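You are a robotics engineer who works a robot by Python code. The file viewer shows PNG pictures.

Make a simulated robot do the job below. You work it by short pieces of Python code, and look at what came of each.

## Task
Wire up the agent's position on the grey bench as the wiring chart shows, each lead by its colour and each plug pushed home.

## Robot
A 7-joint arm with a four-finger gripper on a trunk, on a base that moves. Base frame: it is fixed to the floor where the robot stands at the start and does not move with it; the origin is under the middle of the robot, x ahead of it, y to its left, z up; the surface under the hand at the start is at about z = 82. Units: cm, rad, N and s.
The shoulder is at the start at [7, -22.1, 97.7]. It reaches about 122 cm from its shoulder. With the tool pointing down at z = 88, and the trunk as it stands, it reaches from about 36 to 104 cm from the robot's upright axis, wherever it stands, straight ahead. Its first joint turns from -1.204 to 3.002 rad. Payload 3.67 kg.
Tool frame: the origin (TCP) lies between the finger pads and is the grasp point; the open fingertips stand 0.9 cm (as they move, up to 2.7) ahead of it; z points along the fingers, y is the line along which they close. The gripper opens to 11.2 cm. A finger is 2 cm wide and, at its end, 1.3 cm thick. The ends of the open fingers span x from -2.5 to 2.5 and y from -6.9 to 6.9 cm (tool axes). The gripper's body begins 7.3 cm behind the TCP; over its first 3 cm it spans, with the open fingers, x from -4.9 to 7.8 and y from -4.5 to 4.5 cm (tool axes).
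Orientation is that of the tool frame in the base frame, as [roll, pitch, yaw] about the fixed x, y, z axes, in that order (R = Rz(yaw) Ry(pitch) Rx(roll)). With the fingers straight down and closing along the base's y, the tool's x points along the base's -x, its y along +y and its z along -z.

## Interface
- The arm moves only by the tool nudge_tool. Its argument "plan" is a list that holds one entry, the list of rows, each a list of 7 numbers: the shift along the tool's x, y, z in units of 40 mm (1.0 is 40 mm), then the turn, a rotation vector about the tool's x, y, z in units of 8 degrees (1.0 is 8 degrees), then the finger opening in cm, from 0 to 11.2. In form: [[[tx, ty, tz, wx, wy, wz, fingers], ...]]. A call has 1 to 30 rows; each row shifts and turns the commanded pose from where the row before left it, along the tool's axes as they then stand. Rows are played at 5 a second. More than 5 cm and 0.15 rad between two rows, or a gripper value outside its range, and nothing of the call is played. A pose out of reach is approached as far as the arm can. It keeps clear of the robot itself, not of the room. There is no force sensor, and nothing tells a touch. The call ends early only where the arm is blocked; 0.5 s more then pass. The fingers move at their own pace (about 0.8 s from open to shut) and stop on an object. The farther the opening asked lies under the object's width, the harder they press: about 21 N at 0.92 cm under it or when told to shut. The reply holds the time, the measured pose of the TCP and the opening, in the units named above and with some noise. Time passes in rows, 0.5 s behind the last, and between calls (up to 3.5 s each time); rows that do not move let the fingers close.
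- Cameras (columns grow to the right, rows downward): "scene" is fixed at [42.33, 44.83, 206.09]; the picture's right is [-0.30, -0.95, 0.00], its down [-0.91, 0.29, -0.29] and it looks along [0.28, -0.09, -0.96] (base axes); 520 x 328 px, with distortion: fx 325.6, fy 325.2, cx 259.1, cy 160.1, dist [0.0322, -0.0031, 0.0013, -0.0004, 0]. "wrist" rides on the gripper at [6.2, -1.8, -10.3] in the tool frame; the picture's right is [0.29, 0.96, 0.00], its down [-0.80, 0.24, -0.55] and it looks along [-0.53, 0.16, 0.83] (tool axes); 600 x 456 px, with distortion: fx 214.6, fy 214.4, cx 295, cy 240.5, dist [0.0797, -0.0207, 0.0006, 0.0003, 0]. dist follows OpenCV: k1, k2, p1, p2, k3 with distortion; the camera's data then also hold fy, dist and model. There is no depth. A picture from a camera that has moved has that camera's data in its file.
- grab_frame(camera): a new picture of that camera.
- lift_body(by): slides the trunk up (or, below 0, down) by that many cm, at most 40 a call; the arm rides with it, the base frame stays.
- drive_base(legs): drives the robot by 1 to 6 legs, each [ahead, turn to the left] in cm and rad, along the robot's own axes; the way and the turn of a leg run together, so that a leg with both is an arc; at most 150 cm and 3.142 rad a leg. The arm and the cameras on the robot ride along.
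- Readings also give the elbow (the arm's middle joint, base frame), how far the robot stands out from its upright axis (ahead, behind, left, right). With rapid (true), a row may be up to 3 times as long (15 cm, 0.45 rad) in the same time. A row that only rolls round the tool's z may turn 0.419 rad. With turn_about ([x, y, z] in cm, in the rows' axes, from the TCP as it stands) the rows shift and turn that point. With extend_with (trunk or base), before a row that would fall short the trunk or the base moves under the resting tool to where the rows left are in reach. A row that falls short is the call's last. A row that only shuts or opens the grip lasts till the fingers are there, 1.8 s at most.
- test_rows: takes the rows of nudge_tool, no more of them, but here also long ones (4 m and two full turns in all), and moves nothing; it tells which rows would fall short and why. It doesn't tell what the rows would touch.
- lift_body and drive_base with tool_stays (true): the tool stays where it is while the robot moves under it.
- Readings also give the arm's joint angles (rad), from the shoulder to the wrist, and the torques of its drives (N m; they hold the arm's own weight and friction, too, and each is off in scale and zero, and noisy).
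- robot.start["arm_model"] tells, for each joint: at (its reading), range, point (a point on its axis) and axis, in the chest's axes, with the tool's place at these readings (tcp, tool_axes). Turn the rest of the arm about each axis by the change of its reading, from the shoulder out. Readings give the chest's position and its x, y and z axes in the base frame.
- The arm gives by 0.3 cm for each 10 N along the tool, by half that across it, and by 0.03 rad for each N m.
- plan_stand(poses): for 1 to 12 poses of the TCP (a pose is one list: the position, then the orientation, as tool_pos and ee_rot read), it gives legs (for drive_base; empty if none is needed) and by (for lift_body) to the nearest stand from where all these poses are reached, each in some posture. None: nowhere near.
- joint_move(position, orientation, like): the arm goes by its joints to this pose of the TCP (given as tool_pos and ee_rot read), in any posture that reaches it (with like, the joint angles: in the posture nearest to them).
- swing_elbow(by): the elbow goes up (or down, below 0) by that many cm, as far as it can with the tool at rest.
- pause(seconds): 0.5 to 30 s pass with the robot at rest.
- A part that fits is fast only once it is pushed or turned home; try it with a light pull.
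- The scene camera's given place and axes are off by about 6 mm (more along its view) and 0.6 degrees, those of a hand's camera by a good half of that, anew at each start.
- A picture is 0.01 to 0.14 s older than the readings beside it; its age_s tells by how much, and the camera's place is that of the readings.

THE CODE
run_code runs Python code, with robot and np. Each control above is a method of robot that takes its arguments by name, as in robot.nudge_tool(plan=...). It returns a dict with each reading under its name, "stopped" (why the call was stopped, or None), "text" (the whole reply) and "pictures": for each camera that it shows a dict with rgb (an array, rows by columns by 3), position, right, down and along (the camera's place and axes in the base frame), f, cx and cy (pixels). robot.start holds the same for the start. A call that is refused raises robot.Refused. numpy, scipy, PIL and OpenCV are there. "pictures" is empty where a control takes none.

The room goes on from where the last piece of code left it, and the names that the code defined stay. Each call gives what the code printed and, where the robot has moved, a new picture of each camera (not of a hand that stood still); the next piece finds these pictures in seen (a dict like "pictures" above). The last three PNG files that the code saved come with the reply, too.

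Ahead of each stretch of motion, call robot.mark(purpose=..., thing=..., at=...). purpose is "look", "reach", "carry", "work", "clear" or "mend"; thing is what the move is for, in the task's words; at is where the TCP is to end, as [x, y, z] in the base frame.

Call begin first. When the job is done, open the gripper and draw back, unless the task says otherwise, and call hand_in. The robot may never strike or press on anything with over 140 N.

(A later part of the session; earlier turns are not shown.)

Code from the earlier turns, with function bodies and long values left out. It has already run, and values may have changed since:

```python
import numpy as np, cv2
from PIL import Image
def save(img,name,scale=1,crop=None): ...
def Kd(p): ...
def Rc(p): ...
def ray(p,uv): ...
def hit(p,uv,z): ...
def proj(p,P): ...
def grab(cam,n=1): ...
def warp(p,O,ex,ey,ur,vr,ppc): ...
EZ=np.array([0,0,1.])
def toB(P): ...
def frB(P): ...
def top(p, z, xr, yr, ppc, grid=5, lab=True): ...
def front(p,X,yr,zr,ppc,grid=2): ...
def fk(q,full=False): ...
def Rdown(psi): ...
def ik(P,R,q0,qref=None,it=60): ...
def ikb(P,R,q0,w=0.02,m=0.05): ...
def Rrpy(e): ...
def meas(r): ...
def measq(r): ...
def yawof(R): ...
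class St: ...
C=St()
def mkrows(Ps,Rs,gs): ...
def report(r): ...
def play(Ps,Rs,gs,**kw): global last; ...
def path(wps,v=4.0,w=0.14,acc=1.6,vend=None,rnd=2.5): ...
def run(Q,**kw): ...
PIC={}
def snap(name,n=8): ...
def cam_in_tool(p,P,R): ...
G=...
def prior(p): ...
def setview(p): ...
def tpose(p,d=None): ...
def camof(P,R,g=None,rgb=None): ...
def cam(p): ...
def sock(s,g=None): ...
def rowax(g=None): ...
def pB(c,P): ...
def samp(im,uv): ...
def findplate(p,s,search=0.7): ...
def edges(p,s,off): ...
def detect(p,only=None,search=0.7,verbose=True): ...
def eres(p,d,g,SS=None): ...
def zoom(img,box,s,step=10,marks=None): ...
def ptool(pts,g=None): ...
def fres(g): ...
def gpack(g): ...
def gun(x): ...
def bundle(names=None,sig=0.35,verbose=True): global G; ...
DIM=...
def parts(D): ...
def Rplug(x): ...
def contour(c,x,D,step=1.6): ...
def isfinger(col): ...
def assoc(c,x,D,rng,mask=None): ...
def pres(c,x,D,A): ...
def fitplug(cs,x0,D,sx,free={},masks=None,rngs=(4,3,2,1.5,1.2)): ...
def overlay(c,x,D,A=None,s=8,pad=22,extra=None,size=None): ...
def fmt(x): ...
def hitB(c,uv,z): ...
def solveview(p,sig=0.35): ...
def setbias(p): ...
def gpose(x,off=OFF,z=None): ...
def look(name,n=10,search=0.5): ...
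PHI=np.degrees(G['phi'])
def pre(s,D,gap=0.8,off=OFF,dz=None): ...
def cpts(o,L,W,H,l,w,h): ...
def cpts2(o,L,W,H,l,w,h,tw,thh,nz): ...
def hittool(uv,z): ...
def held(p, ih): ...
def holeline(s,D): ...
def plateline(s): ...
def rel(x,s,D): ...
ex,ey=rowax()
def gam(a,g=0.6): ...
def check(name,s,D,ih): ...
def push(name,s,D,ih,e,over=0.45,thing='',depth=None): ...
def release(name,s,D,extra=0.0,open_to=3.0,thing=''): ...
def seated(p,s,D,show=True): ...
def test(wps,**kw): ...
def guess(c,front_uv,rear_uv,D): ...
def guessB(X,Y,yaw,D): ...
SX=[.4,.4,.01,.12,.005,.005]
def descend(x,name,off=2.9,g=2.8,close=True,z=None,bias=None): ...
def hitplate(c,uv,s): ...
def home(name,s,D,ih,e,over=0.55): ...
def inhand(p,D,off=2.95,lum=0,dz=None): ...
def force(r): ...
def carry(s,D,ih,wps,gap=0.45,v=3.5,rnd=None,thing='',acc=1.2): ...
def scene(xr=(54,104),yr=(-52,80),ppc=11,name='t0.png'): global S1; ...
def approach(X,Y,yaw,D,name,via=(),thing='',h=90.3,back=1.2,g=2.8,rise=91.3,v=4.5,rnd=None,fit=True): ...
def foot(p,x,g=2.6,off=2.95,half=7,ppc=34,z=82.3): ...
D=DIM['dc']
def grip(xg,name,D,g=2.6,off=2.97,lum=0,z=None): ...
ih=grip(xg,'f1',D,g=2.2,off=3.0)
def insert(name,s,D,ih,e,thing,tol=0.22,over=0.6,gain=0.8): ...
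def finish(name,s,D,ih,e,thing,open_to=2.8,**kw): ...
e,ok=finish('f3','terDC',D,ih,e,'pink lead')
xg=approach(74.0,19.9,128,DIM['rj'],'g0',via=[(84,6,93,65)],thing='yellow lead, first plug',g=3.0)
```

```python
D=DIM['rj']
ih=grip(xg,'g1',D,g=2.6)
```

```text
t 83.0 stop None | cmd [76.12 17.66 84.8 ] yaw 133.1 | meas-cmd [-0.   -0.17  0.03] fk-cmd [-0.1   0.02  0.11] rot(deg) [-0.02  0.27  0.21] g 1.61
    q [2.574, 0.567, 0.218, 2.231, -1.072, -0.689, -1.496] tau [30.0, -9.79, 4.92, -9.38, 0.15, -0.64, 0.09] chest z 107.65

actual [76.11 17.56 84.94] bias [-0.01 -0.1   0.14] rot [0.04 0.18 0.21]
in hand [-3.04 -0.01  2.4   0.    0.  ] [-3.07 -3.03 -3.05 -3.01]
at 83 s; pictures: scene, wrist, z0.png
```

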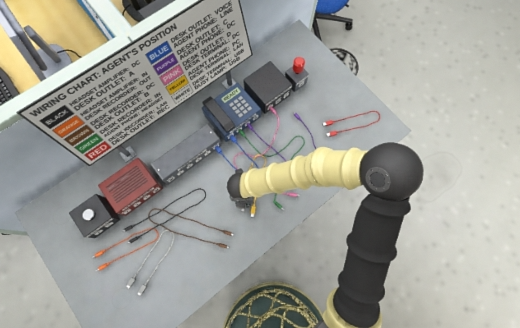

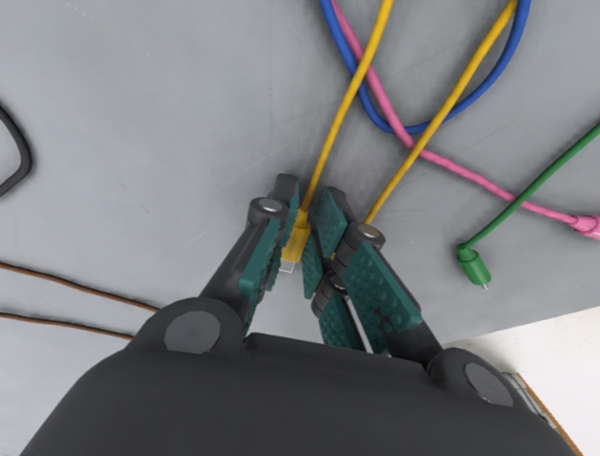

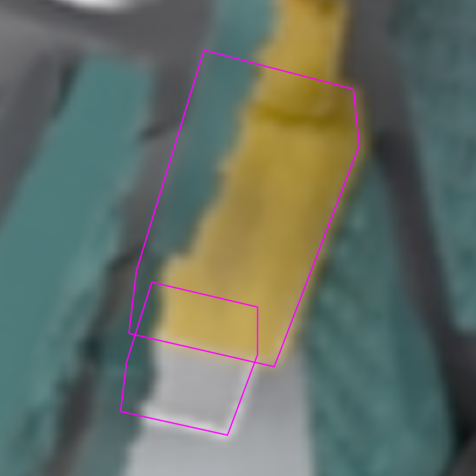

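```python
r=carry('PC',D,ih,[(C.P[0]+0.4,C.P[1]-0.2,90,130),(83,8,94,80),(88,-5.5,91.5,10)],rnd=[2.5,4,2.5],v=3.5,thing='yellow lead, first plug to phone PC')
e=check('g2','PC',D,ih)
```

```text
t 87.8 stop None | cmd [94.48 -6.39 87.35] yaw -0.6 | meas-cmd [0.05 0.06 0.22] fk-cmd [-0.02  0.22  0.14] rot(deg) [-0.15  0.06  0.14] g 1.64
    q [2.435, 0.421, -0.152, 1.602, -0.305, -0.782, -0.18] tau [39.29, -14.95, 0.26, -14.51, -0.05, -0.62, 0.2] chest z 107.7
C(-0.00,-0.00;13) D(0.05,0.10;18) terDC(-0.00,0.05;15) ter2(-0.00,0.05;20) ter3(0.05,-0.00;12)
actual [94.53 -6.33 87.47] bias [0.05 0.06 0.12] rot [-0.15  0.1   0.21]
tip-socket [-0.35  0.21 -0.02] yaw -0.4
at 88 s; pictures: scene, wrist, o0.png
```

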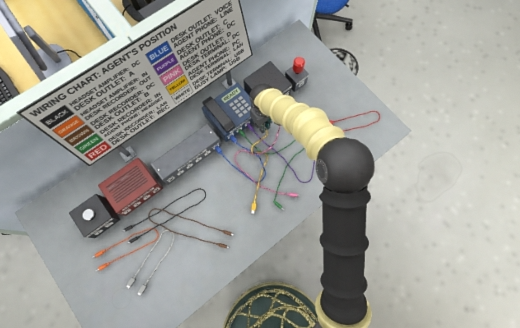

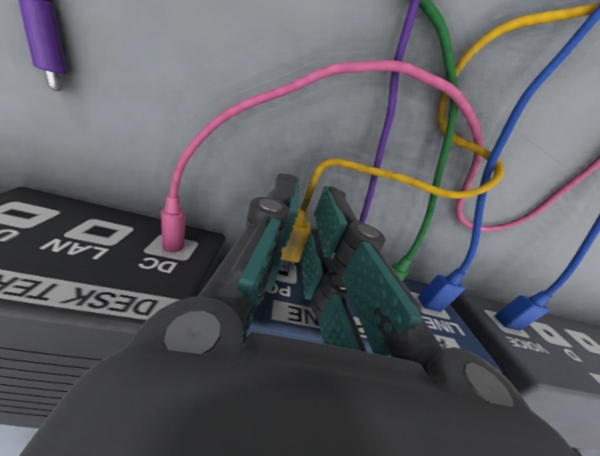

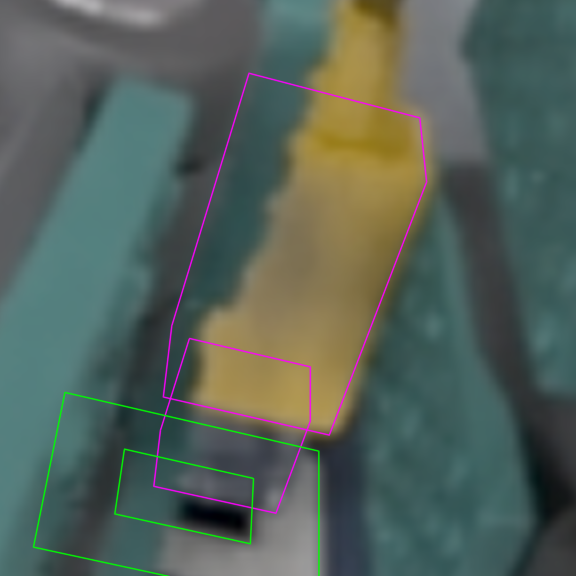

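```python
e,ok=finish('g3','PC',D,ih,e,'yellow lead',open_to=2.9)
scene(yr=(-40,40),ppc=12)
```

```text
t 88.7 stop None | cmd [95.25 -6.57 87.37] yaw -0.6 | meas-cmd [-0.16  0.04  0.04] fk-cmd [-0.16  0.09  0.18] rot(deg) [-0.15  0.29  0.2 ] g 1.64
    q [2.423, 0.422, -0.147, 1.578, -0.302, -0.798, -0.183] tau [39.94, -14.94, 1.45, -17.27, 0.15, 0.19, 0.14] chest z 107.7
C(0.25,-0.25;10) D(0.30,-0.15;18) LINE(0.15,-0.10;13) terDC(-0.00,-0.10;15) ter2(-0.05,-0.10;20) ter3(-0.05,-0.15;12)
actual [95.13 -6.59 87.49] bias [-0.12 -0.02  0.13] rot [-0.14  0.31  0.24]
tip-socket [ 0.24 -0.04 -0.01] yaw -0.3
force 3.6
t 90.1 stop None | cmd [96.66 -6.58 87.37] yaw -0.6 | meas-cmd [-0.63  0.06  0.03] fk-cmd [-0.7   0.01  0.26] rot(deg) [-0.03  0.75  0.14] g 1.59
    q [2.402, 0.421, -0.134, 1.543, -0.295, -0.826, -0.185] tau [42.54, -17.36, 6.81, -23.77, 0.76, 4.3, 0.13] chest z 107.72
D(0.10,-0.00;20) LINE(0.05,-0.00;12) terDC(-0.00,-0.00;15) ter2(-0.00,-0.05;20) ter3(0.05,-0.10;11)
actual [96.04 -6.56 87.52] bias [-0.63  0.02  0.15] rot [-0.02  0.81  0.11]
tip-socket [ 1.12 -0.01 -0.03] yaw -0.5
push force ~20.4 N
t 91.1 stop None | cmd [96.08 -6.57 87.37] yaw -0.6 | meas-cmd [0.12 0.   0.23] fk-cmd [ 0.1  -0.02  0.29] rot(deg) [0.26 0.17 0.14] g 2.93
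    q [2.409, 0.426, -0.136, 1.55, -0.295, -0.812, -0.187] tau [40.18, -14.3, -0.88, -14.72, 0.01, -0.68, 0.07] chest z 107.79
D(0.05,0.15;20) LINE(-0.00,0.15;11) terDC(0.05,0.15;15) ter2(0.05,0.15;20) ter3(0.10,0.10;11)
actual [96.17 -6.64 87.57] bias [ 0.09 -0.07  0.2 ] rot [0.2  0.18 0.13]
seated PC gap 0.02 dy 0.02 (55, 0.3)
at 91 s; pictures: scene, wrist, o0.png, t0.png
```

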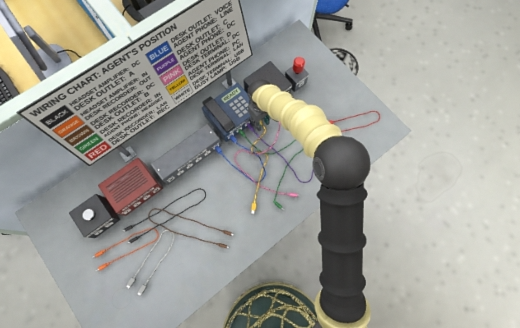

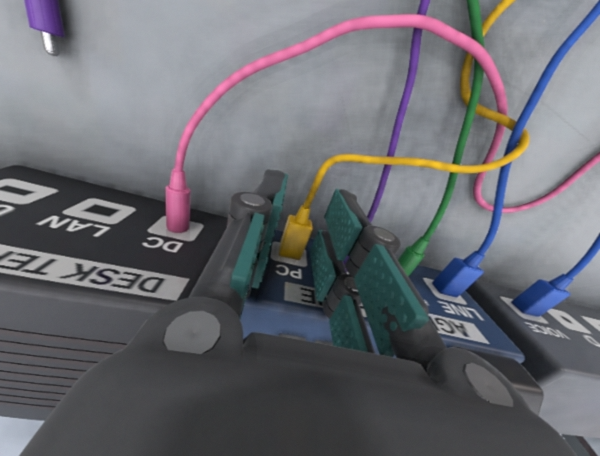

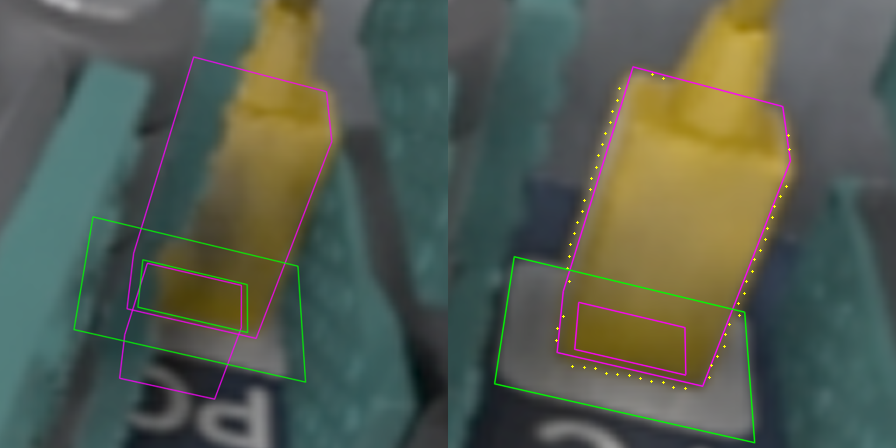

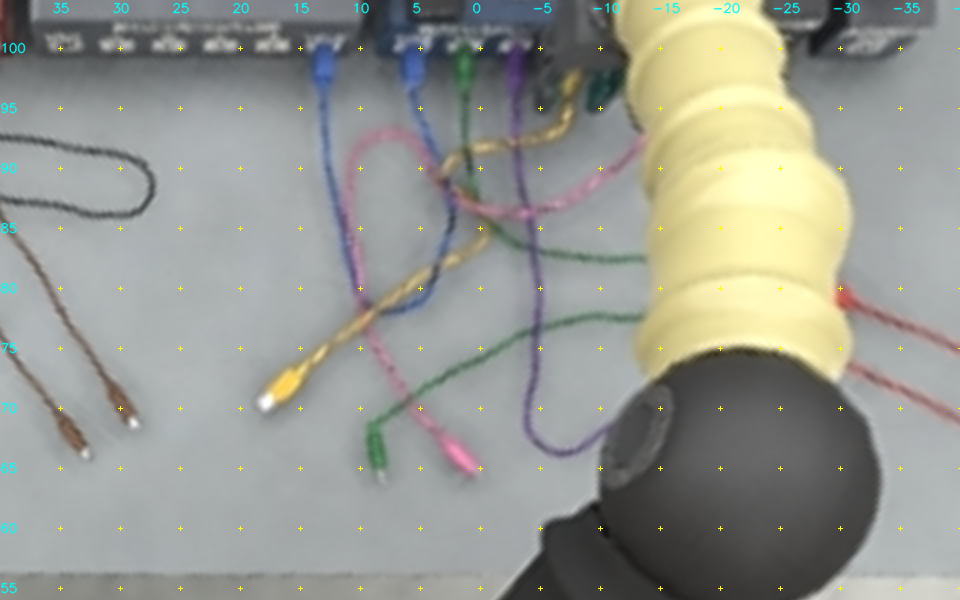

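```python
xg=approach(71.0,17.4,126,DIM['rj'],'h0',via=[(83,6,93,65)],thing='yellow lead, second plug',g=2.9,rise=92)
save(np.hstack([np.array(Image.open('o0.png'))[:476],foot(PIC['h0'],xg,2.8)]),'o0.png')
```

```text
t 95.4 stop None | cmd [73.44 14.04 90.3 ] yaw 126.0 | meas-cmd [-0.14 -0.05  0.1 ] fk-cmd [-0.18  0.01  0.07] rot(deg) [-0.02  0.03  0.24] g 2.93
    q [2.754, 0.632, 0.136, 2.278, -1.009, -0.777, -1.485] tau [24.74, -13.49, 6.45, -10.56, 0.08, -0.87, -0.05] chest z 107.64

actual [73.25 13.97 90.37] bias [-0.19 -0.07  0.07] rot [-0.04  0.01  0.33]
X 70.90 Y 17.37 Z 82.54 yaw 131.9 pitch 0.1 roll 0.1 (49, 0.24)
at 95 s; pictures: scene, wrist, o0.png
```

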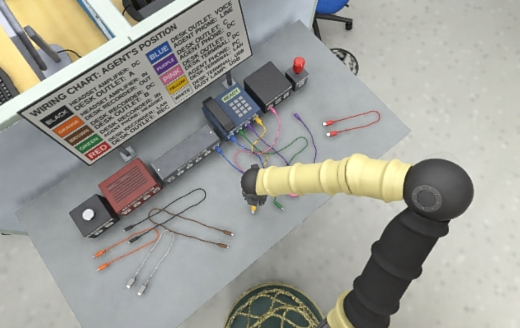

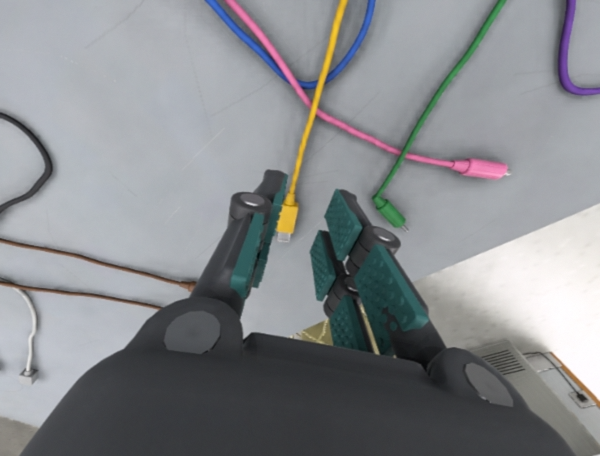

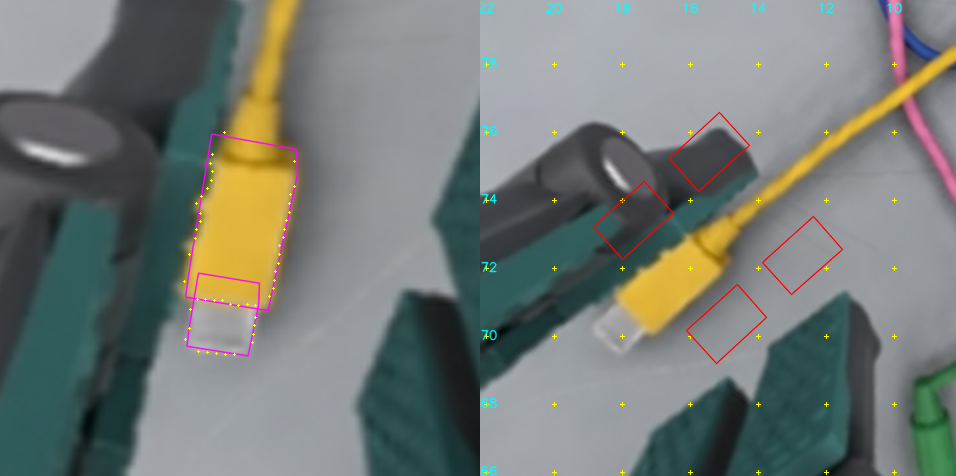

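```python
ih=grip(xg,'h1',D,g=2.7)
robot.mark(purpose='carry',thing='yellow lead, second plug to terminal LAN',at=[float(v) for v in frB(pre('ter2',D))])
run(path([(C.P[0]+0.4,C.P[1]-0.2,89.5,128),(78,3,92,70),(86,-12,90,0)],v=3.2,acc=1.2,rnd=[2.5,5]))
p=look('h2'); scene(yr=(-40,40),ppc=12)
```

```text
t 97.2 stop None | cmd [73.  15.2 84.8] yaw 131.9 | meas-cmd [-0.05  0.08  0.03] fk-cmd [-0.17  0.1   0.06] rot(deg) [0.19 0.13 0.42] g 1.65
    q [2.634, 0.602, 0.143, 2.295, -1.119, -0.67, -1.477] tau [25.73, -13.93, 5.94, -8.26, 0.06, -0.6, 0.24] chest z 107.74

actual [72.89 15.26 84.85] bias [-0.11  0.06  0.05] rot [0.09 0.15 0.39]
in hand [-2.86 -0.01  2.31  0.    0.  ] [-2.89 -2.85 -2.87 -2.85]
t 101.7 stop None | cmd [ 86. -12.  90.] yaw 0.0 | meas-cmd [0.03 0.03 0.18] fk-cmd [-0.1  -0.02  0.09] rot(deg) [-0.03 -0.06 -0.04] g 1.65
    q [2.602, 0.492, -0.286, 1.742, -0.363, -0.756, -0.251] tau [32.98, -19.25, 1.69, -14.18, 0.11, -0.5, 0.09] chest z 107.73
A(0.05,0.05;17) B(0.05,0.05;20) C(0.05,0.05;20) D(0.05,0.05;16) ter3(0.05,0.10;20) lamp(0.10,0.10;20)
actual [ 85.97 -12.02  90.14] bias [-0.03 -0.02  0.14] rot [ 0.03  0.02 -0.07]
at 102 s; pictures: scene, wrist, z0.png, t0.png
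```

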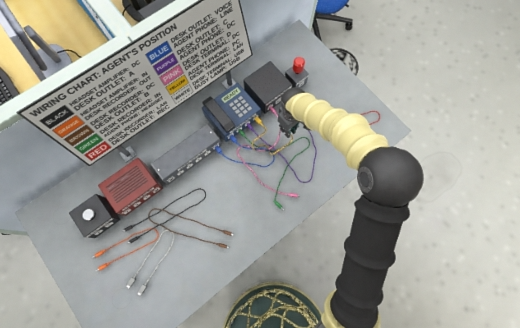

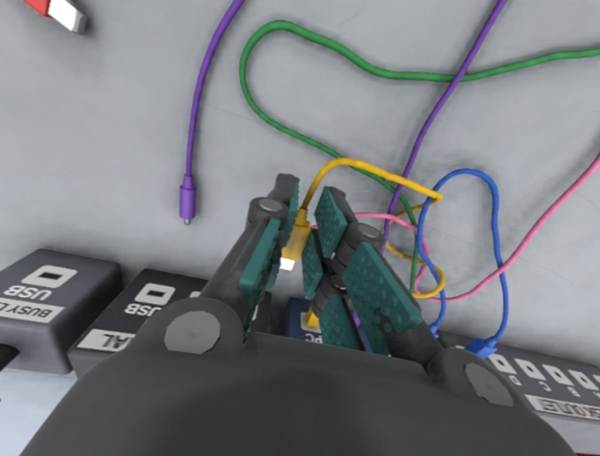

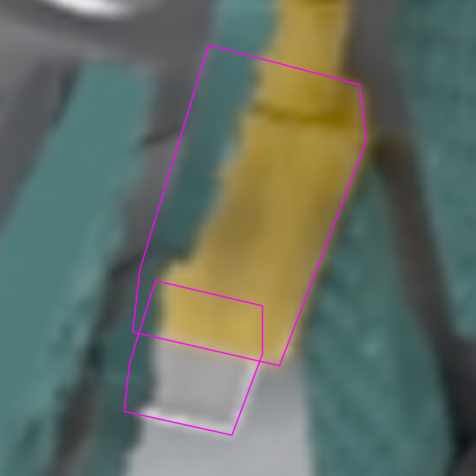

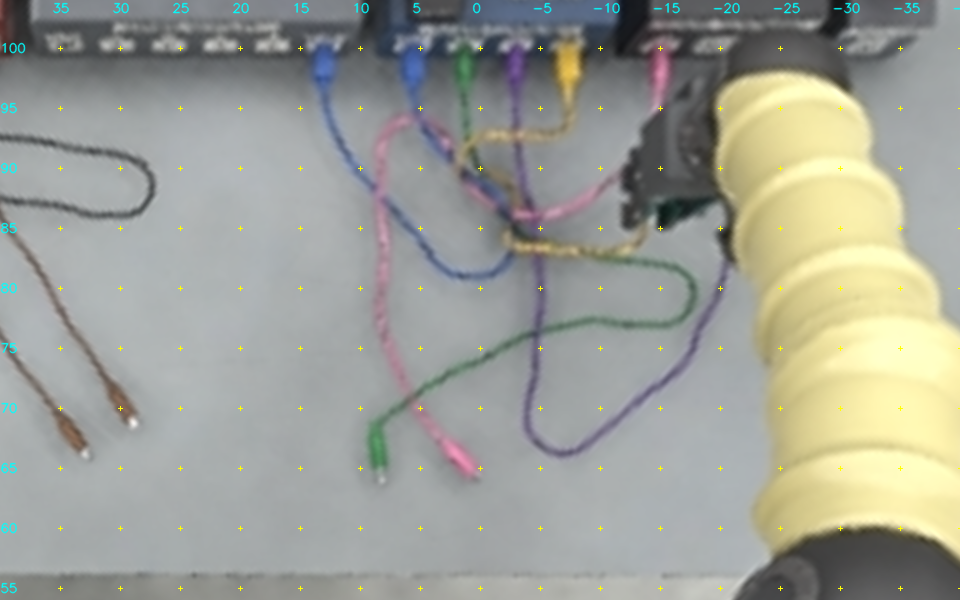

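```python
r=carry('ter2',D,ih,[],v=2.0,thing='yellow lead, second plug to terminal LAN')
e=check('h3','ter2',D,ih)
```

```text
t 104.3 stop None | cmd [ 94.55 -18.09  87.26] yaw -0.6 | meas-cmd [-0.14 -0.02  0.21] fk-cmd [-0.11 -0.01  0.2 ] rot(deg) [-0.03 -0.06  0.02] g 1.65
    q [2.402, 0.553, -0.197, 1.429, -0.33, -0.874, -0.318] tau [38.3, -18.6, 1.14, -15.51, -0.04, -0.52, 0.21] chest z 107.73
HEADSET(0.05,0.05;15) phoDC(0.05,0.05;16) ter3(-0.00,0.05;10) lamp(0.05,0.05;20)
actual [ 94.45 -18.15  87.44] bias [-0.09 -0.06  0.18] rot [ 0.   -0.05  0.08]
tip-socket [-0.49  0.09  0.04] yaw -0.5
at 104 s; pictures: scene, wrist, o0.png
```

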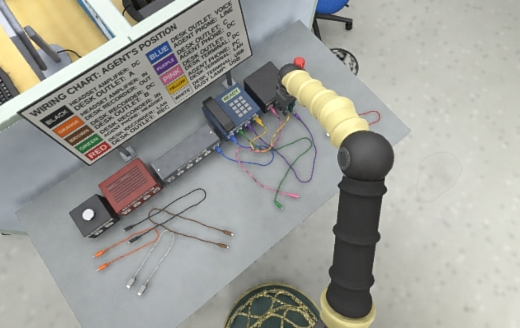

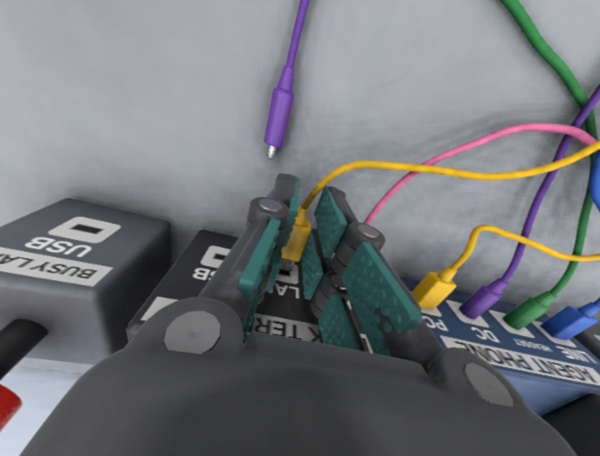

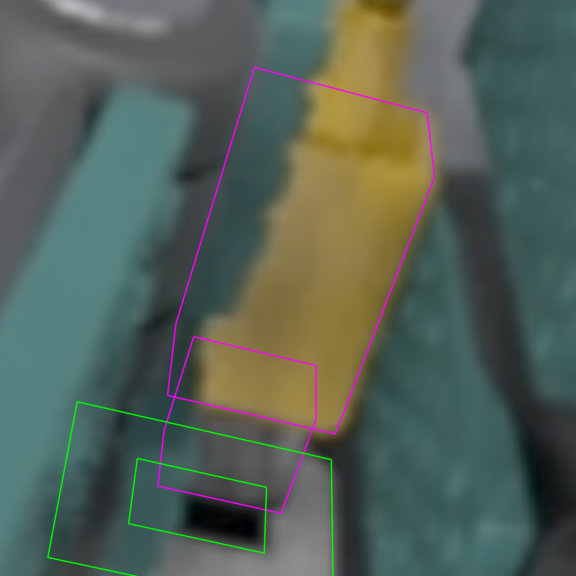

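```python
e,ok=finish('h4','ter2',D,ih,e,'yellow lead',open_to=2.9)
scene(yr=(-40,40),ppc=12)
```

```text
t 105.5 stop None | cmd [ 95.46 -18.17  87.23] yaw -0.6 | meas-cmd [-0.2   0.02  0.14] fk-cmd [-0.3   0.06  0.12] rot(deg) [-0.09 -0.06 -0.09] g 1.59
    q [2.384, 0.55, -0.187, 1.405, -0.325, -0.887, -0.318] tau [36.84, -20.31, 2.78, -15.73, 0.61, -0.17, 0.09] chest z 107.74
HEADSET(0.15,-0.00;15) phoDC(0.10,-0.00;16) PC(0.10,-0.00;13) ter3(-0.00,-0.00;11) lamp(0.05,-0.00;20)
actual [ 95.27 -18.24  87.41] bias [-0.19 -0.07  0.18] rot [-0.07  0.04 -0.03]
tip-socket [ 0.32 -0.01  0.01] yaw -0.6
force 2.2
t 106.5 stop None | cmd [ 96.72 -18.18  87.23] yaw -0.6 | meas-cmd [-0.68 -0.06  0.31] fk-cmd [-0.72 -0.02  0.42] rot(deg) [0.1  0.74 0.08] g 1.59
    q [2.36, 0.546, -0.173, 1.367, -0.318, -0.918, -0.323] tau [39.88, -21.14, 7.7, -21.89, 1.18, 4.3, 0.43] chest z 107.85
HEADSET(0.10,0.05;15) phoDC(0.10,0.05;16) PC(0.05,0.10;13) ter3(-0.00,0.10;12) lamp(0.05,0.10;20)
actual [ 96.03 -18.25  87.47] bias [-0.69 -0.07  0.24] rot [0.03 0.78 0.05]
tip-socket [ 1.05 -0.    0.02] yaw -0.5
push force ~20.4 N
t 107.6 stop None | cmd [ 96.08 -18.17  87.23] yaw -0.6 | meas-cmd [-0.16 -0.19 -0.04] fk-cmd [-0.26 -0.19  0.02] rot(deg) [-0.04 -0.17  0.2 ] g 2.9
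    q [2.375, 0.552, -0.182, 1.389, -0.321, -0.888, -0.323] tau [38.69, -17.94, 0.73, -16.62, 0.08, -0.57, 0.37] chest z 107.69
HEADSET(-0.10,0.05;15) phoDC(-0.05,0.05;15) PC(-0.05,0.05;13) lamp(0.05,0.05;20)
actual [ 95.86 -18.39  87.29] bias [-0.22 -0.22  0.06] rot [-0.08 -0.19  0.19]
seated ter2 gap 0.02 dy -0.01 (56, 0.35)
at 108 s; pictures: scene, wrist, o0.png, t0.png
```

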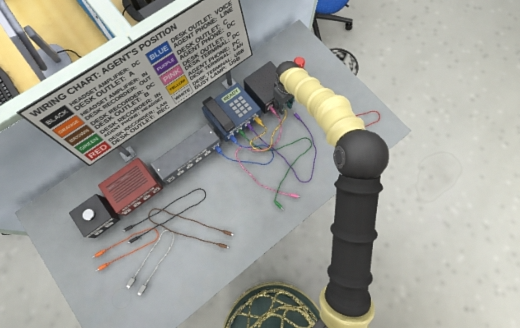

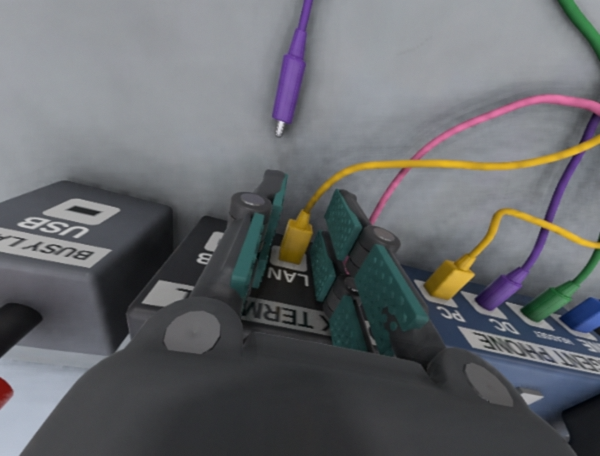

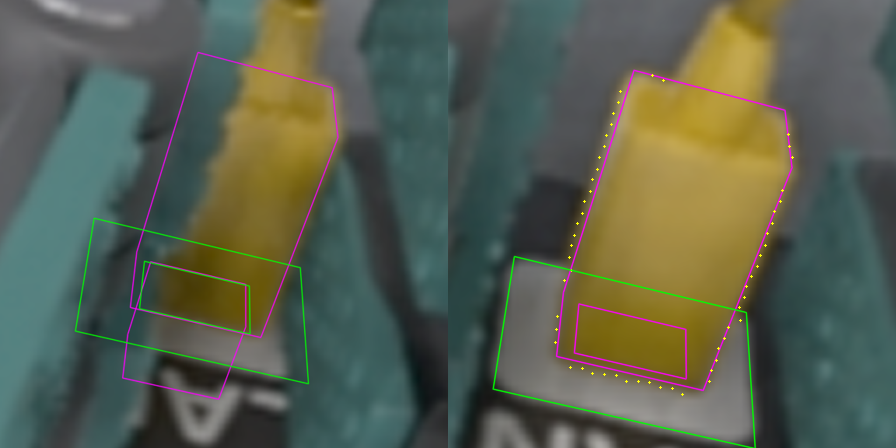

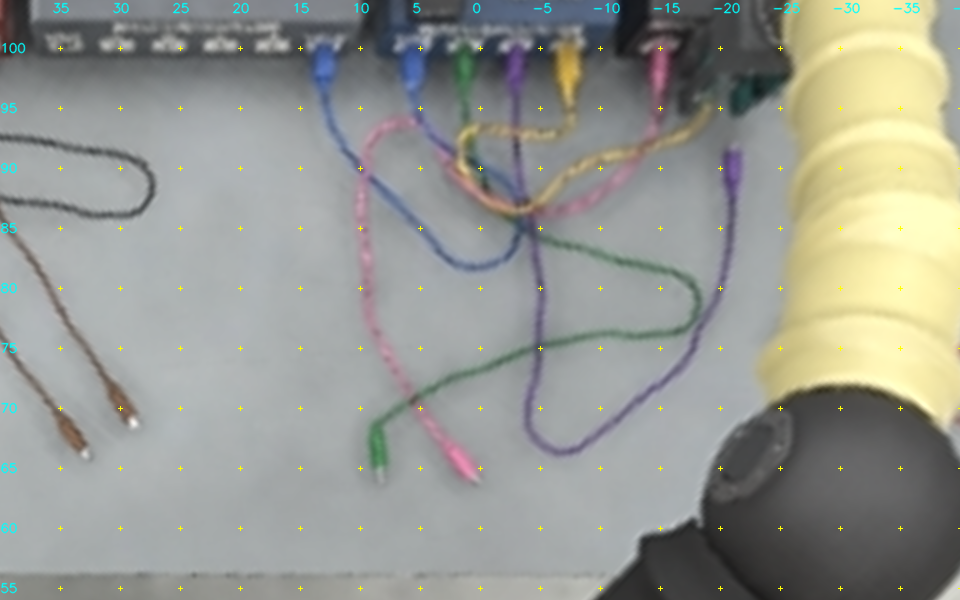

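```python
robot.mark(purpose='reach',thing='black lead, first plug',at=[float(v) for v in frB([89.8,56.5,85])])
run(path([(95.2,-18.2,92.5,PHI),(84,5,96,10),(82,40,96,35)],v=4.8,acc=1.6,rnd=[2.5,8]))
p=look('i0',14); save(top(cam(p),82.3,(72,103),(22,78),26),'t0.png')
save(front(cam(p),99.6,(36,70),(81,92),36),'f0.png')
```

```text
t 111.9 stop None | cmd [82. 40. 96.] yaw 35.0 | meas-cmd [-0.11 -0.    0.05] fk-cmd [-0.13 -0.02 -0.02] rot(deg) [ 0.14 -0.25  0.08] g 2.9
    q [2.677, 0.012, 0.361, 2.026, -0.264, -0.695, -0.094] tau [31.41, 6.45, -0.66, -14.58, 0.02, -0.74, 0.1] chest z 107.66
rec1(0.05,-0.05;20) rec4(-0.00,-0.05;20) REC(-0.00,-0.05;20) A(-0.00,-0.00;20) B(-0.00,-0.00;20)
actual [81.94 39.97 96.09] bias [-0.06 -0.03  0.09] rot [ 0.17 -0.17  0.  ]
at 112 s; pictures: scene, wrist, t0.png, f0.png
```

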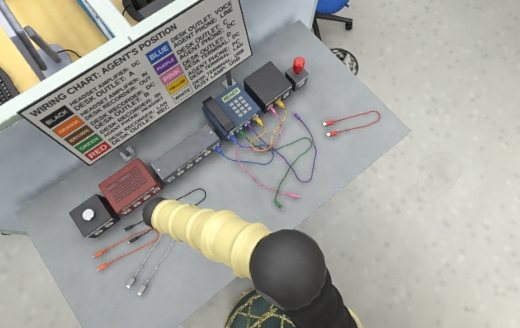

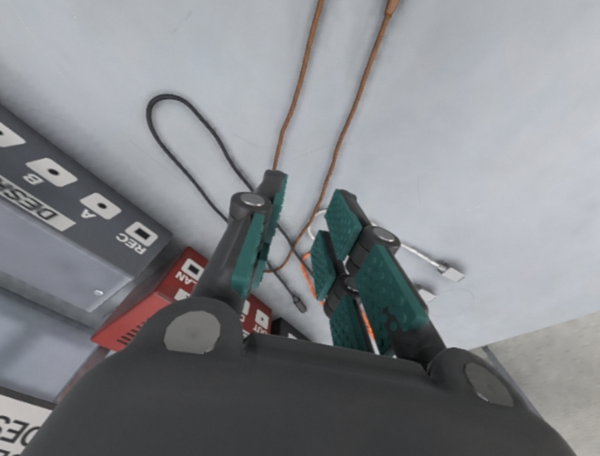

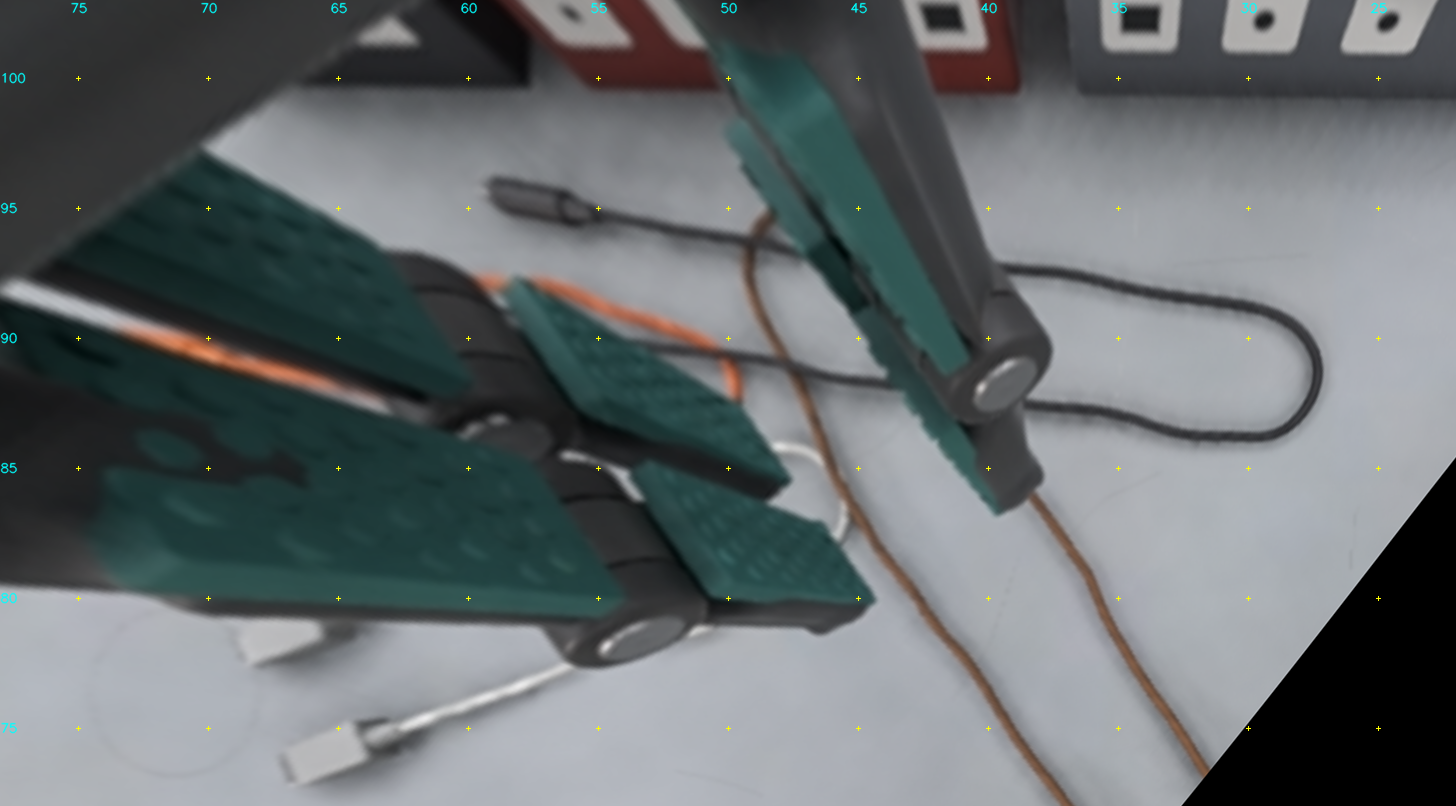

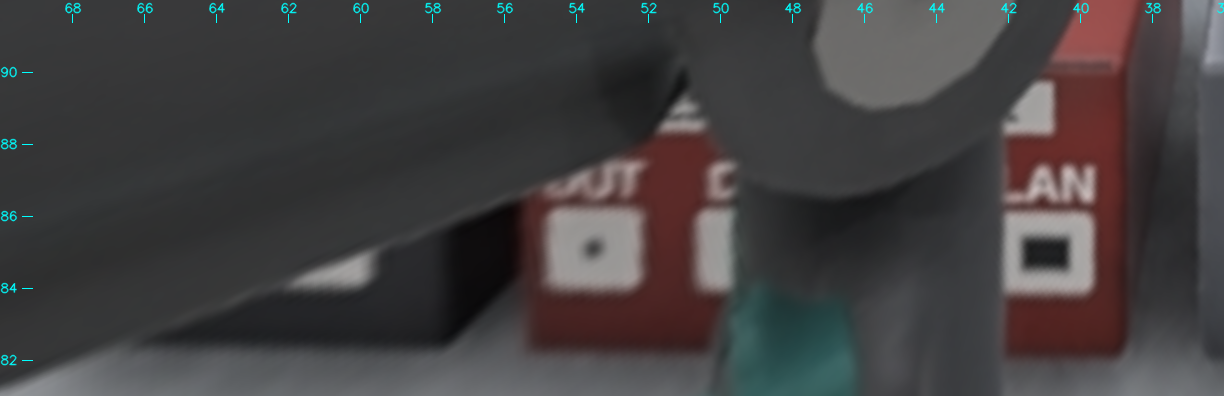

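```python
D=DIM['dc']; x=guessB(90.4,59.6,86,D); t=gpose(x,4.0,90.3)
run(path([(*t,86,2.4)],v=4,acc=1.4))
p=look('i1'); c=cam(p)
xg,_,q,As=fitplug([c],x,D,SX,rngs=(6,4,3,2,1.5,1.2)); print(fmt(xg),q)
save(np.hstack([overlay(c,xg,D,As[0],pad=25)[:476],foot(p,xg,1.9),cv2.resize(front(c,99.7,(50,70),(81,93),36),(600,476))]),'o0.png')
```

```text
t 114.9 stop None | cmd [90.12 55.61 90.3 ] yaw 86.0 | meas-cmd [-0.06  0.1   0.17] fk-cmd [-0.07  0.08  0.17] rot(deg) [ 0.19  0.19 -0.04] g 2.38
    q [2.372, -0.061, 0.607, 1.689, -0.511, -0.829, -0.648] tau [40.05, 11.7, 3.32, -14.92, -0.02, -0.68, 0.19] chest z 107.66
amp1(-0.10,-0.15;20) amp2(-0.15,-0.15;20) rec1(0.15,-0.15;20)
actual [90.05 55.75 90.64] bias [-0.07  0.14  0.34] rot [ 0.05  0.11 -0.04]
X 90.33 Y 59.28 Z 82.59 yaw 83.5 pitch -0.0 roll 0.0 (58, 0.41)
at 115 s; pictures: scene, wrist, o0.png
```

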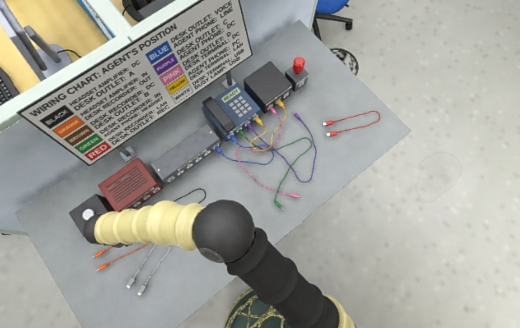

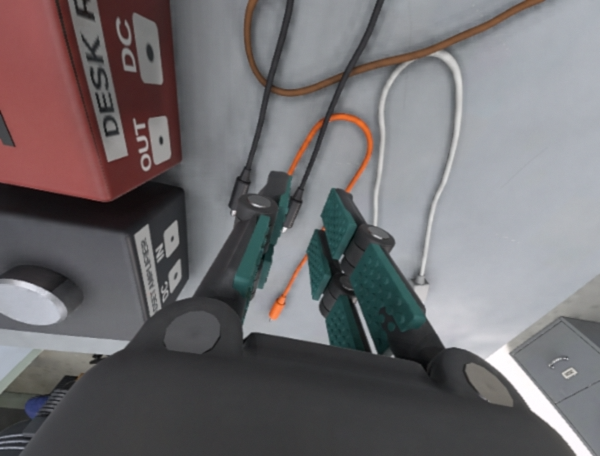

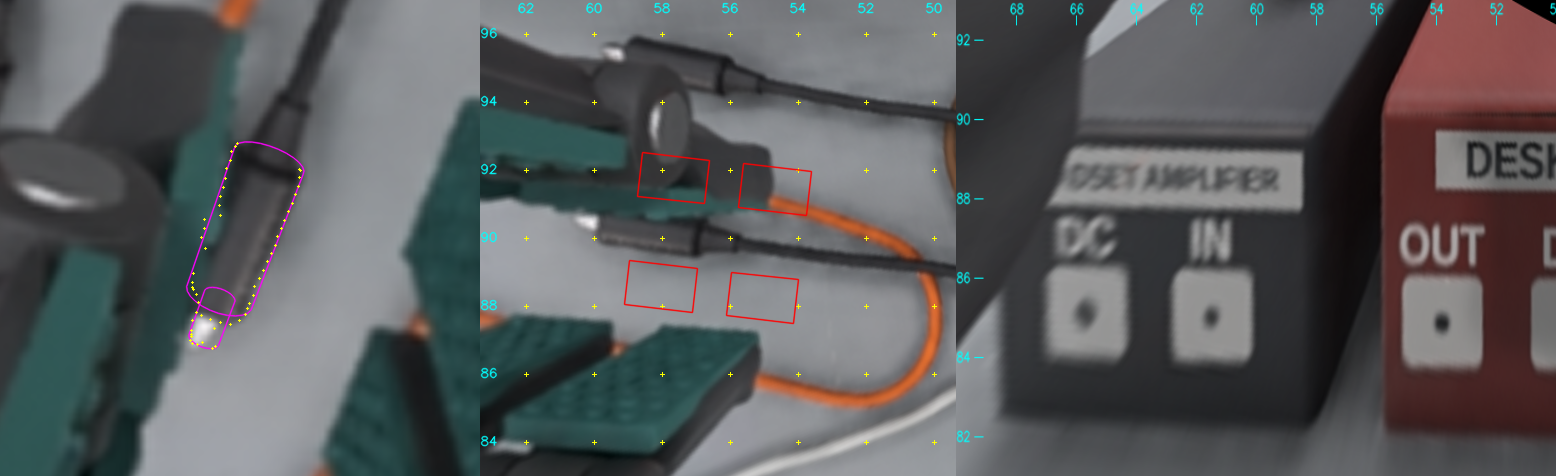

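```python
bundle(); setbias(PIC['i1']); p=PIC['i1']; c=cam(p)
def fmask(p):
    a=p['rgb'].astype(int); m=((a[...,1]>a[...,0]+14)&(abs(a[...,1]-a[...,2])<12)).astype(np.uint8)
    return cv2.dilate(cv2.morphologyEx(m,cv2.MORPH_OPEN,np.ones((2,2),np.uint8)),np.ones((5,5),np.uint8))>0
xg,_,q,As=fitplug([c],guessB(90.45,59.55,84,D),D,SX,masks=[fmask(p)],rngs=(2,1.5,1.2)); print(fmt(xg),q)
c2=dict(c,rgb=gam(c['rgb'],.7))
x1,_,q1,A1=fitplug([cam(PIC['i0'])],guessB(95.4,58.6,80,D),D,SX,rngs=(3,2,1.5,1.2)); print(fmt(x1),q1)
save(np.hstack([overlay(c2,xg,D,As[0],pad=8),overlay(cam(PIC['i0']),x1,D,A1[0],pad=8),cv2.resize(top(cam(PIC['b0']),82.3,(82,100),(38,70),20),(853,480))]),'o0.png')
```

```text
dt [-0.0064 -0.2605  0.3379] +- [0.0307 0.0125 0.0691]
dr [0.0019 0.0043 0.0062] +- [0.0003 0.001  0.0006]
X0 99.2394 +- 0.0326
phi -0.0092 +- 0.0006
zs 85.1318 +- 0.0728
sp 4.201 +- 0.0033
w 2.6208 +- 0.0044
h 2.2223 +- 0.0056
bloom 0.1067 +- 0.0176
Y [ 65.3155  53.5118  34.2294   6.0131 -14.0876 -30.7976] +- [0.0656 0.0479 0.0341 0.0199 0.0193 0.0283]
dX [ 0.0095 -0.0052  0.0004 -0.001  -0.0027 -0.001 ] +- [0.0182 0.0145 0.0134 0.0132 0.0137 0.0153]
f [2.4937 0.5021 5.6224 0.888  1.7213 2.6581] +- [0.0154 0.013  0.0258 0.0487 0.0169 0.0624]
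finger res 0.18
g3r 77 med 0.05 max 2.1 [-0.02 -0.01 -0.07] [-0.05 -0.   -0.01]
h2 113 med 0.05 max 0.3 [-0.02 -0.01 -0.03] [ 0.03  0.01 -0.02]
h3 61 med 0.06 max 0.2 [ 0.01  0.01 -0.02] [ 0.01  0.   -0.  ]
h4b 75 med 0.05 max 0.3 [ 0.03 -0.03  0.02] [-0.   -0.01 -0.01]
h4c 76 med 0.07 max 0.3 [ 0.02  0.01 -0.06] [-0.01 -0.   -0.08]
h4r 63 med 0.07 max 0.2 [-0.03  0.03  0.03] [-0.01  0.    0.  ]
i0 100 med 0.04 max 1.1 [0.01 0.04 0.02] [ 0.03 -0.01 -0.02]
i1 60 med 0.06 max 0.2 [ 0.03 -0.08  0.02] [-0.02 -0.01  0.  ]
actual [90.11 55.59 90.48] bias [-0.01 -0.02  0.18] rot [ 0.02  0.15 -0.09]
X 90.50 Y 59.19 Z 82.59 yaw 81.2 pitch -0.0 roll -0.0 (27, 0.12)
X 95.22 Y 58.42 Z 82.59 yaw 80.8 pitch 0.0 roll 0.0 (28, 0.16)
at 115 s; pictures: o0.png
```

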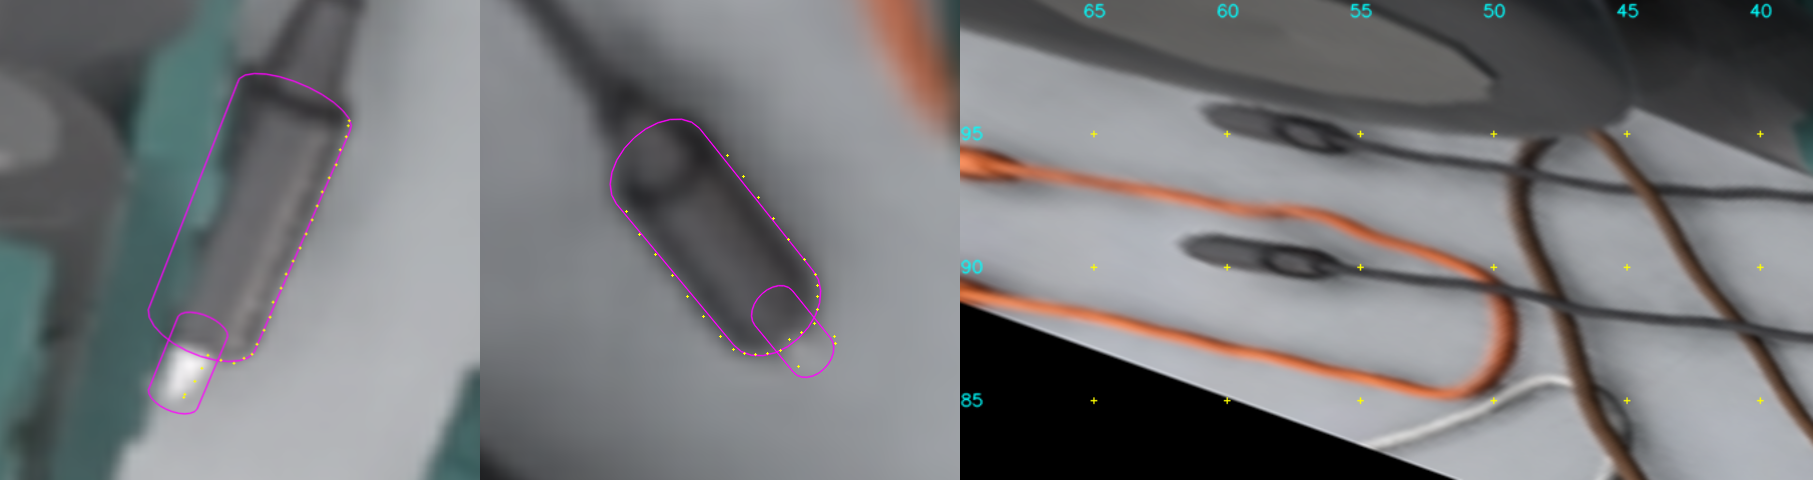

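```python
ZB=G['zs']-3.09; ZG=ZB+2.87; PHI=np.degrees(G['phi']); ex,ey=rowax()
xg[3]=np.radians(82); xg[0]-=0.05
ih=grip(xg,'i2',D,g=2.0,lum=-1,z=ZB+2.98)
```

```text
t 116.7 stop None | cmd [90.04 56.26 84.94] yaw 82.0 | meas-cmd [-0.24 -0.04  0.12] fk-cmd [-0.26 -0.09  0.2 ] rot(deg) [ 0.09  0.2  -0.11] g 1.25
    q [2.32, -0.11, 0.565, 1.693, -0.504, -0.747, -0.576] tau [38.9, 13.44, 2.02, -12.85, 0.01, -0.82, 0.02] chest z 107.66
amp2(0.05,-0.05;20) rec1(0.05,-0.05;20)
actual [89.86 56.14 85.12] bias [-0.18 -0.12  0.18] rot [-0.03  0.2  -0.12]
in hand [-3.09 -0.01  2.5   0.    0.  ] [-3.09 -3.07 -3.15 -3.09]
at 117 s; pictures: scene, wrist, z0.png
```

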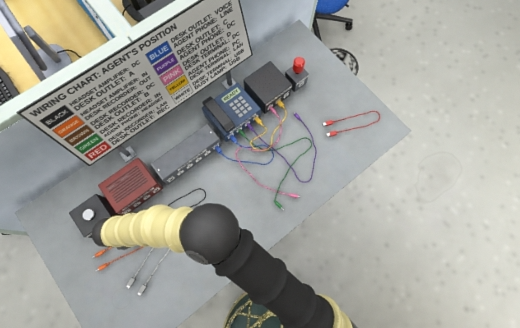

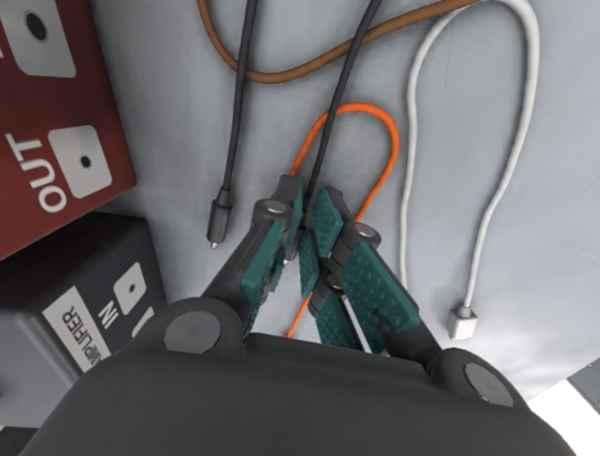

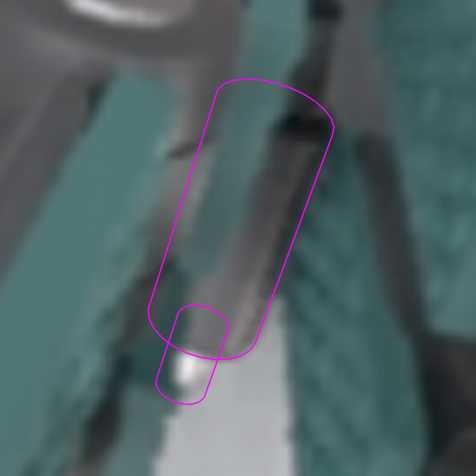

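```python
B0=np.array([-0.05,-0.08,0.14])
r=carry('A',D,ih,[(C.P[0]-0.2,C.P[1]-0.3,90,80),(84,42,93,45),(86.5,31,90,5)],rnd=[2.5,4,2.5],v=3.8,thing='black lead, first plug to outlet A')
e=check('i3','A',D,ih)
```

```text
t 120.8 stop None | cmd [94.97 30.16 87.49] yaw -0.5 | meas-cmd [-0.06  0.1   0.07] fk-cmd [-0.17  0.09  0.11] rot(deg) [ 0.03 -0.06  0.08] g 1.25
    q [2.436, -0.021, 0.119, 1.763, -0.096, -0.677, 0.178] tau [40.62, 5.14, -4.16, -14.56, 0.06, -0.63, 0.13] chest z 107.65
rec1(0.05,-0.00;20) rec2(0.05,-0.00;20) rec3(0.05,-0.00;20) rec4(0.10,-0.05;9) C(-0.05,-0.05;20) D(-0.05,-0.05;20)
actual [94.93 30.22 87.6 ] bias [-0.04  0.06  0.11] rot [ 0.05 -0.03  0.11]
tip-socket [-0.44  0.15 -0.02] yaw -0.4
at 121 s; pictures: scene, wrist, o0.png
```

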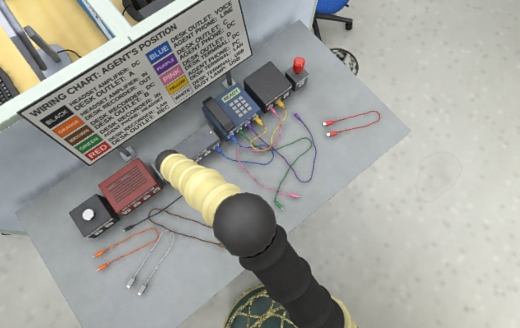

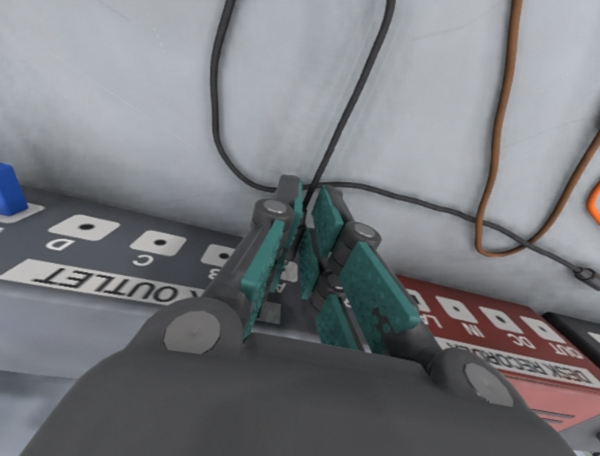

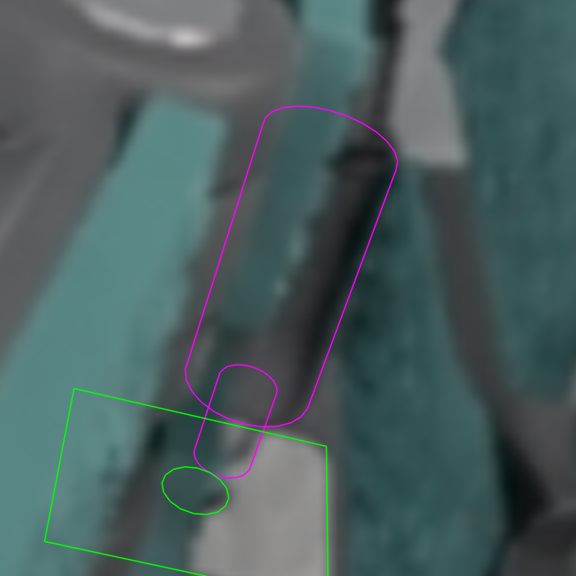

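```python
e,ok=finish('i4','A',D,ih,e,'black lead')
```

```text
t 121.9 stop None | cmd [95.83 30.03 87.51] yaw -0.5 | meas-cmd [-0.27  0.04  0.2 ] fk-cmd [-0.26 -0.01  0.2 ] rot(deg) [0.15 0.11 0.31] g 1.25
    q [2.426, -0.017, 0.117, 1.74, -0.096, -0.693, 0.171] tau [41.04, 5.79, -4.12, -15.56, -0.29, 0.23, 0.29] chest z 107.66
rec1(0.05,0.05;20) rec2(0.05,0.05;20) rec3(0.05,0.05;20) rec4(0.15,0.05;16) B(-0.00,0.05;12) C(0.05,0.05;20) D(0.05,0.05;20)
actual [95.59 30.03 87.7 ] bias [-0.23 -0.    0.19] rot [0.09 0.17 0.22]
tip-socket [ 0.21 -0.02  0.06] yaw -0.3
force 3.8
t 123.1 stop None | cmd [96.93 30.02 87.51] yaw -0.5 | meas-cmd [-0.62  0.08  0.17] fk-cmd [-0.67 -0.02  0.28] rot(deg) [0.1  0.69 0.03] g 1.25
    q [2.412, -0.017, 0.117, 1.712, -0.096, -0.717, 0.171] tau [43.6, 4.75, -3.68, -24.2, -0.19, 3.25, 0.19] chest z 107.71
rec1(0.10,-0.00;20) rec2(0.05,-0.00;20) rec3(0.05,-0.00;20) rec4(0.10,-0.00;20) B(-0.00,-0.00;13) C(0.05,-0.00;20) D(-0.00,-0.00;20)
actual [96.29 30.04 87.73] bias [-0.63  0.02  0.22] rot [0.04 0.69 0.12]
tip-socket [ 0.89 -0.01  0.06] yaw -0.4
push force ~16.1 N
t 124.1 stop None | cmd [96.34 30.03 87.51] yaw -0.5 | meas-cmd [-0.23 -0.14  0.16] fk-cmd [-0.1  -0.02  0.16] rot(deg) [ 0.15  0.23 -0.03] g 2.78
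    q [2.419, -0.017, 0.115, 1.726, -0.096, -0.698, 0.171] tau [39.57, 3.46, -2.97, -14.27, 0.1, -0.69, 0.29] chest z 107.67
rec1(0.05,-0.00;20) rec2(-0.00,-0.00;20) rec3(0.05,-0.00;20) rec4(0.15,-0.05;15) C(-0.05,-0.05;20) D(-0.05,-0.05;20)
actual [96.21 29.94 87.7 ] bias [-0.13 -0.09  0.19] rot [0.05 0.11 0.06]
seated A gap 0.00 dy 0.00 (54, 0.14)
at 124 s; pictures: scene, wrist, o0.png
```

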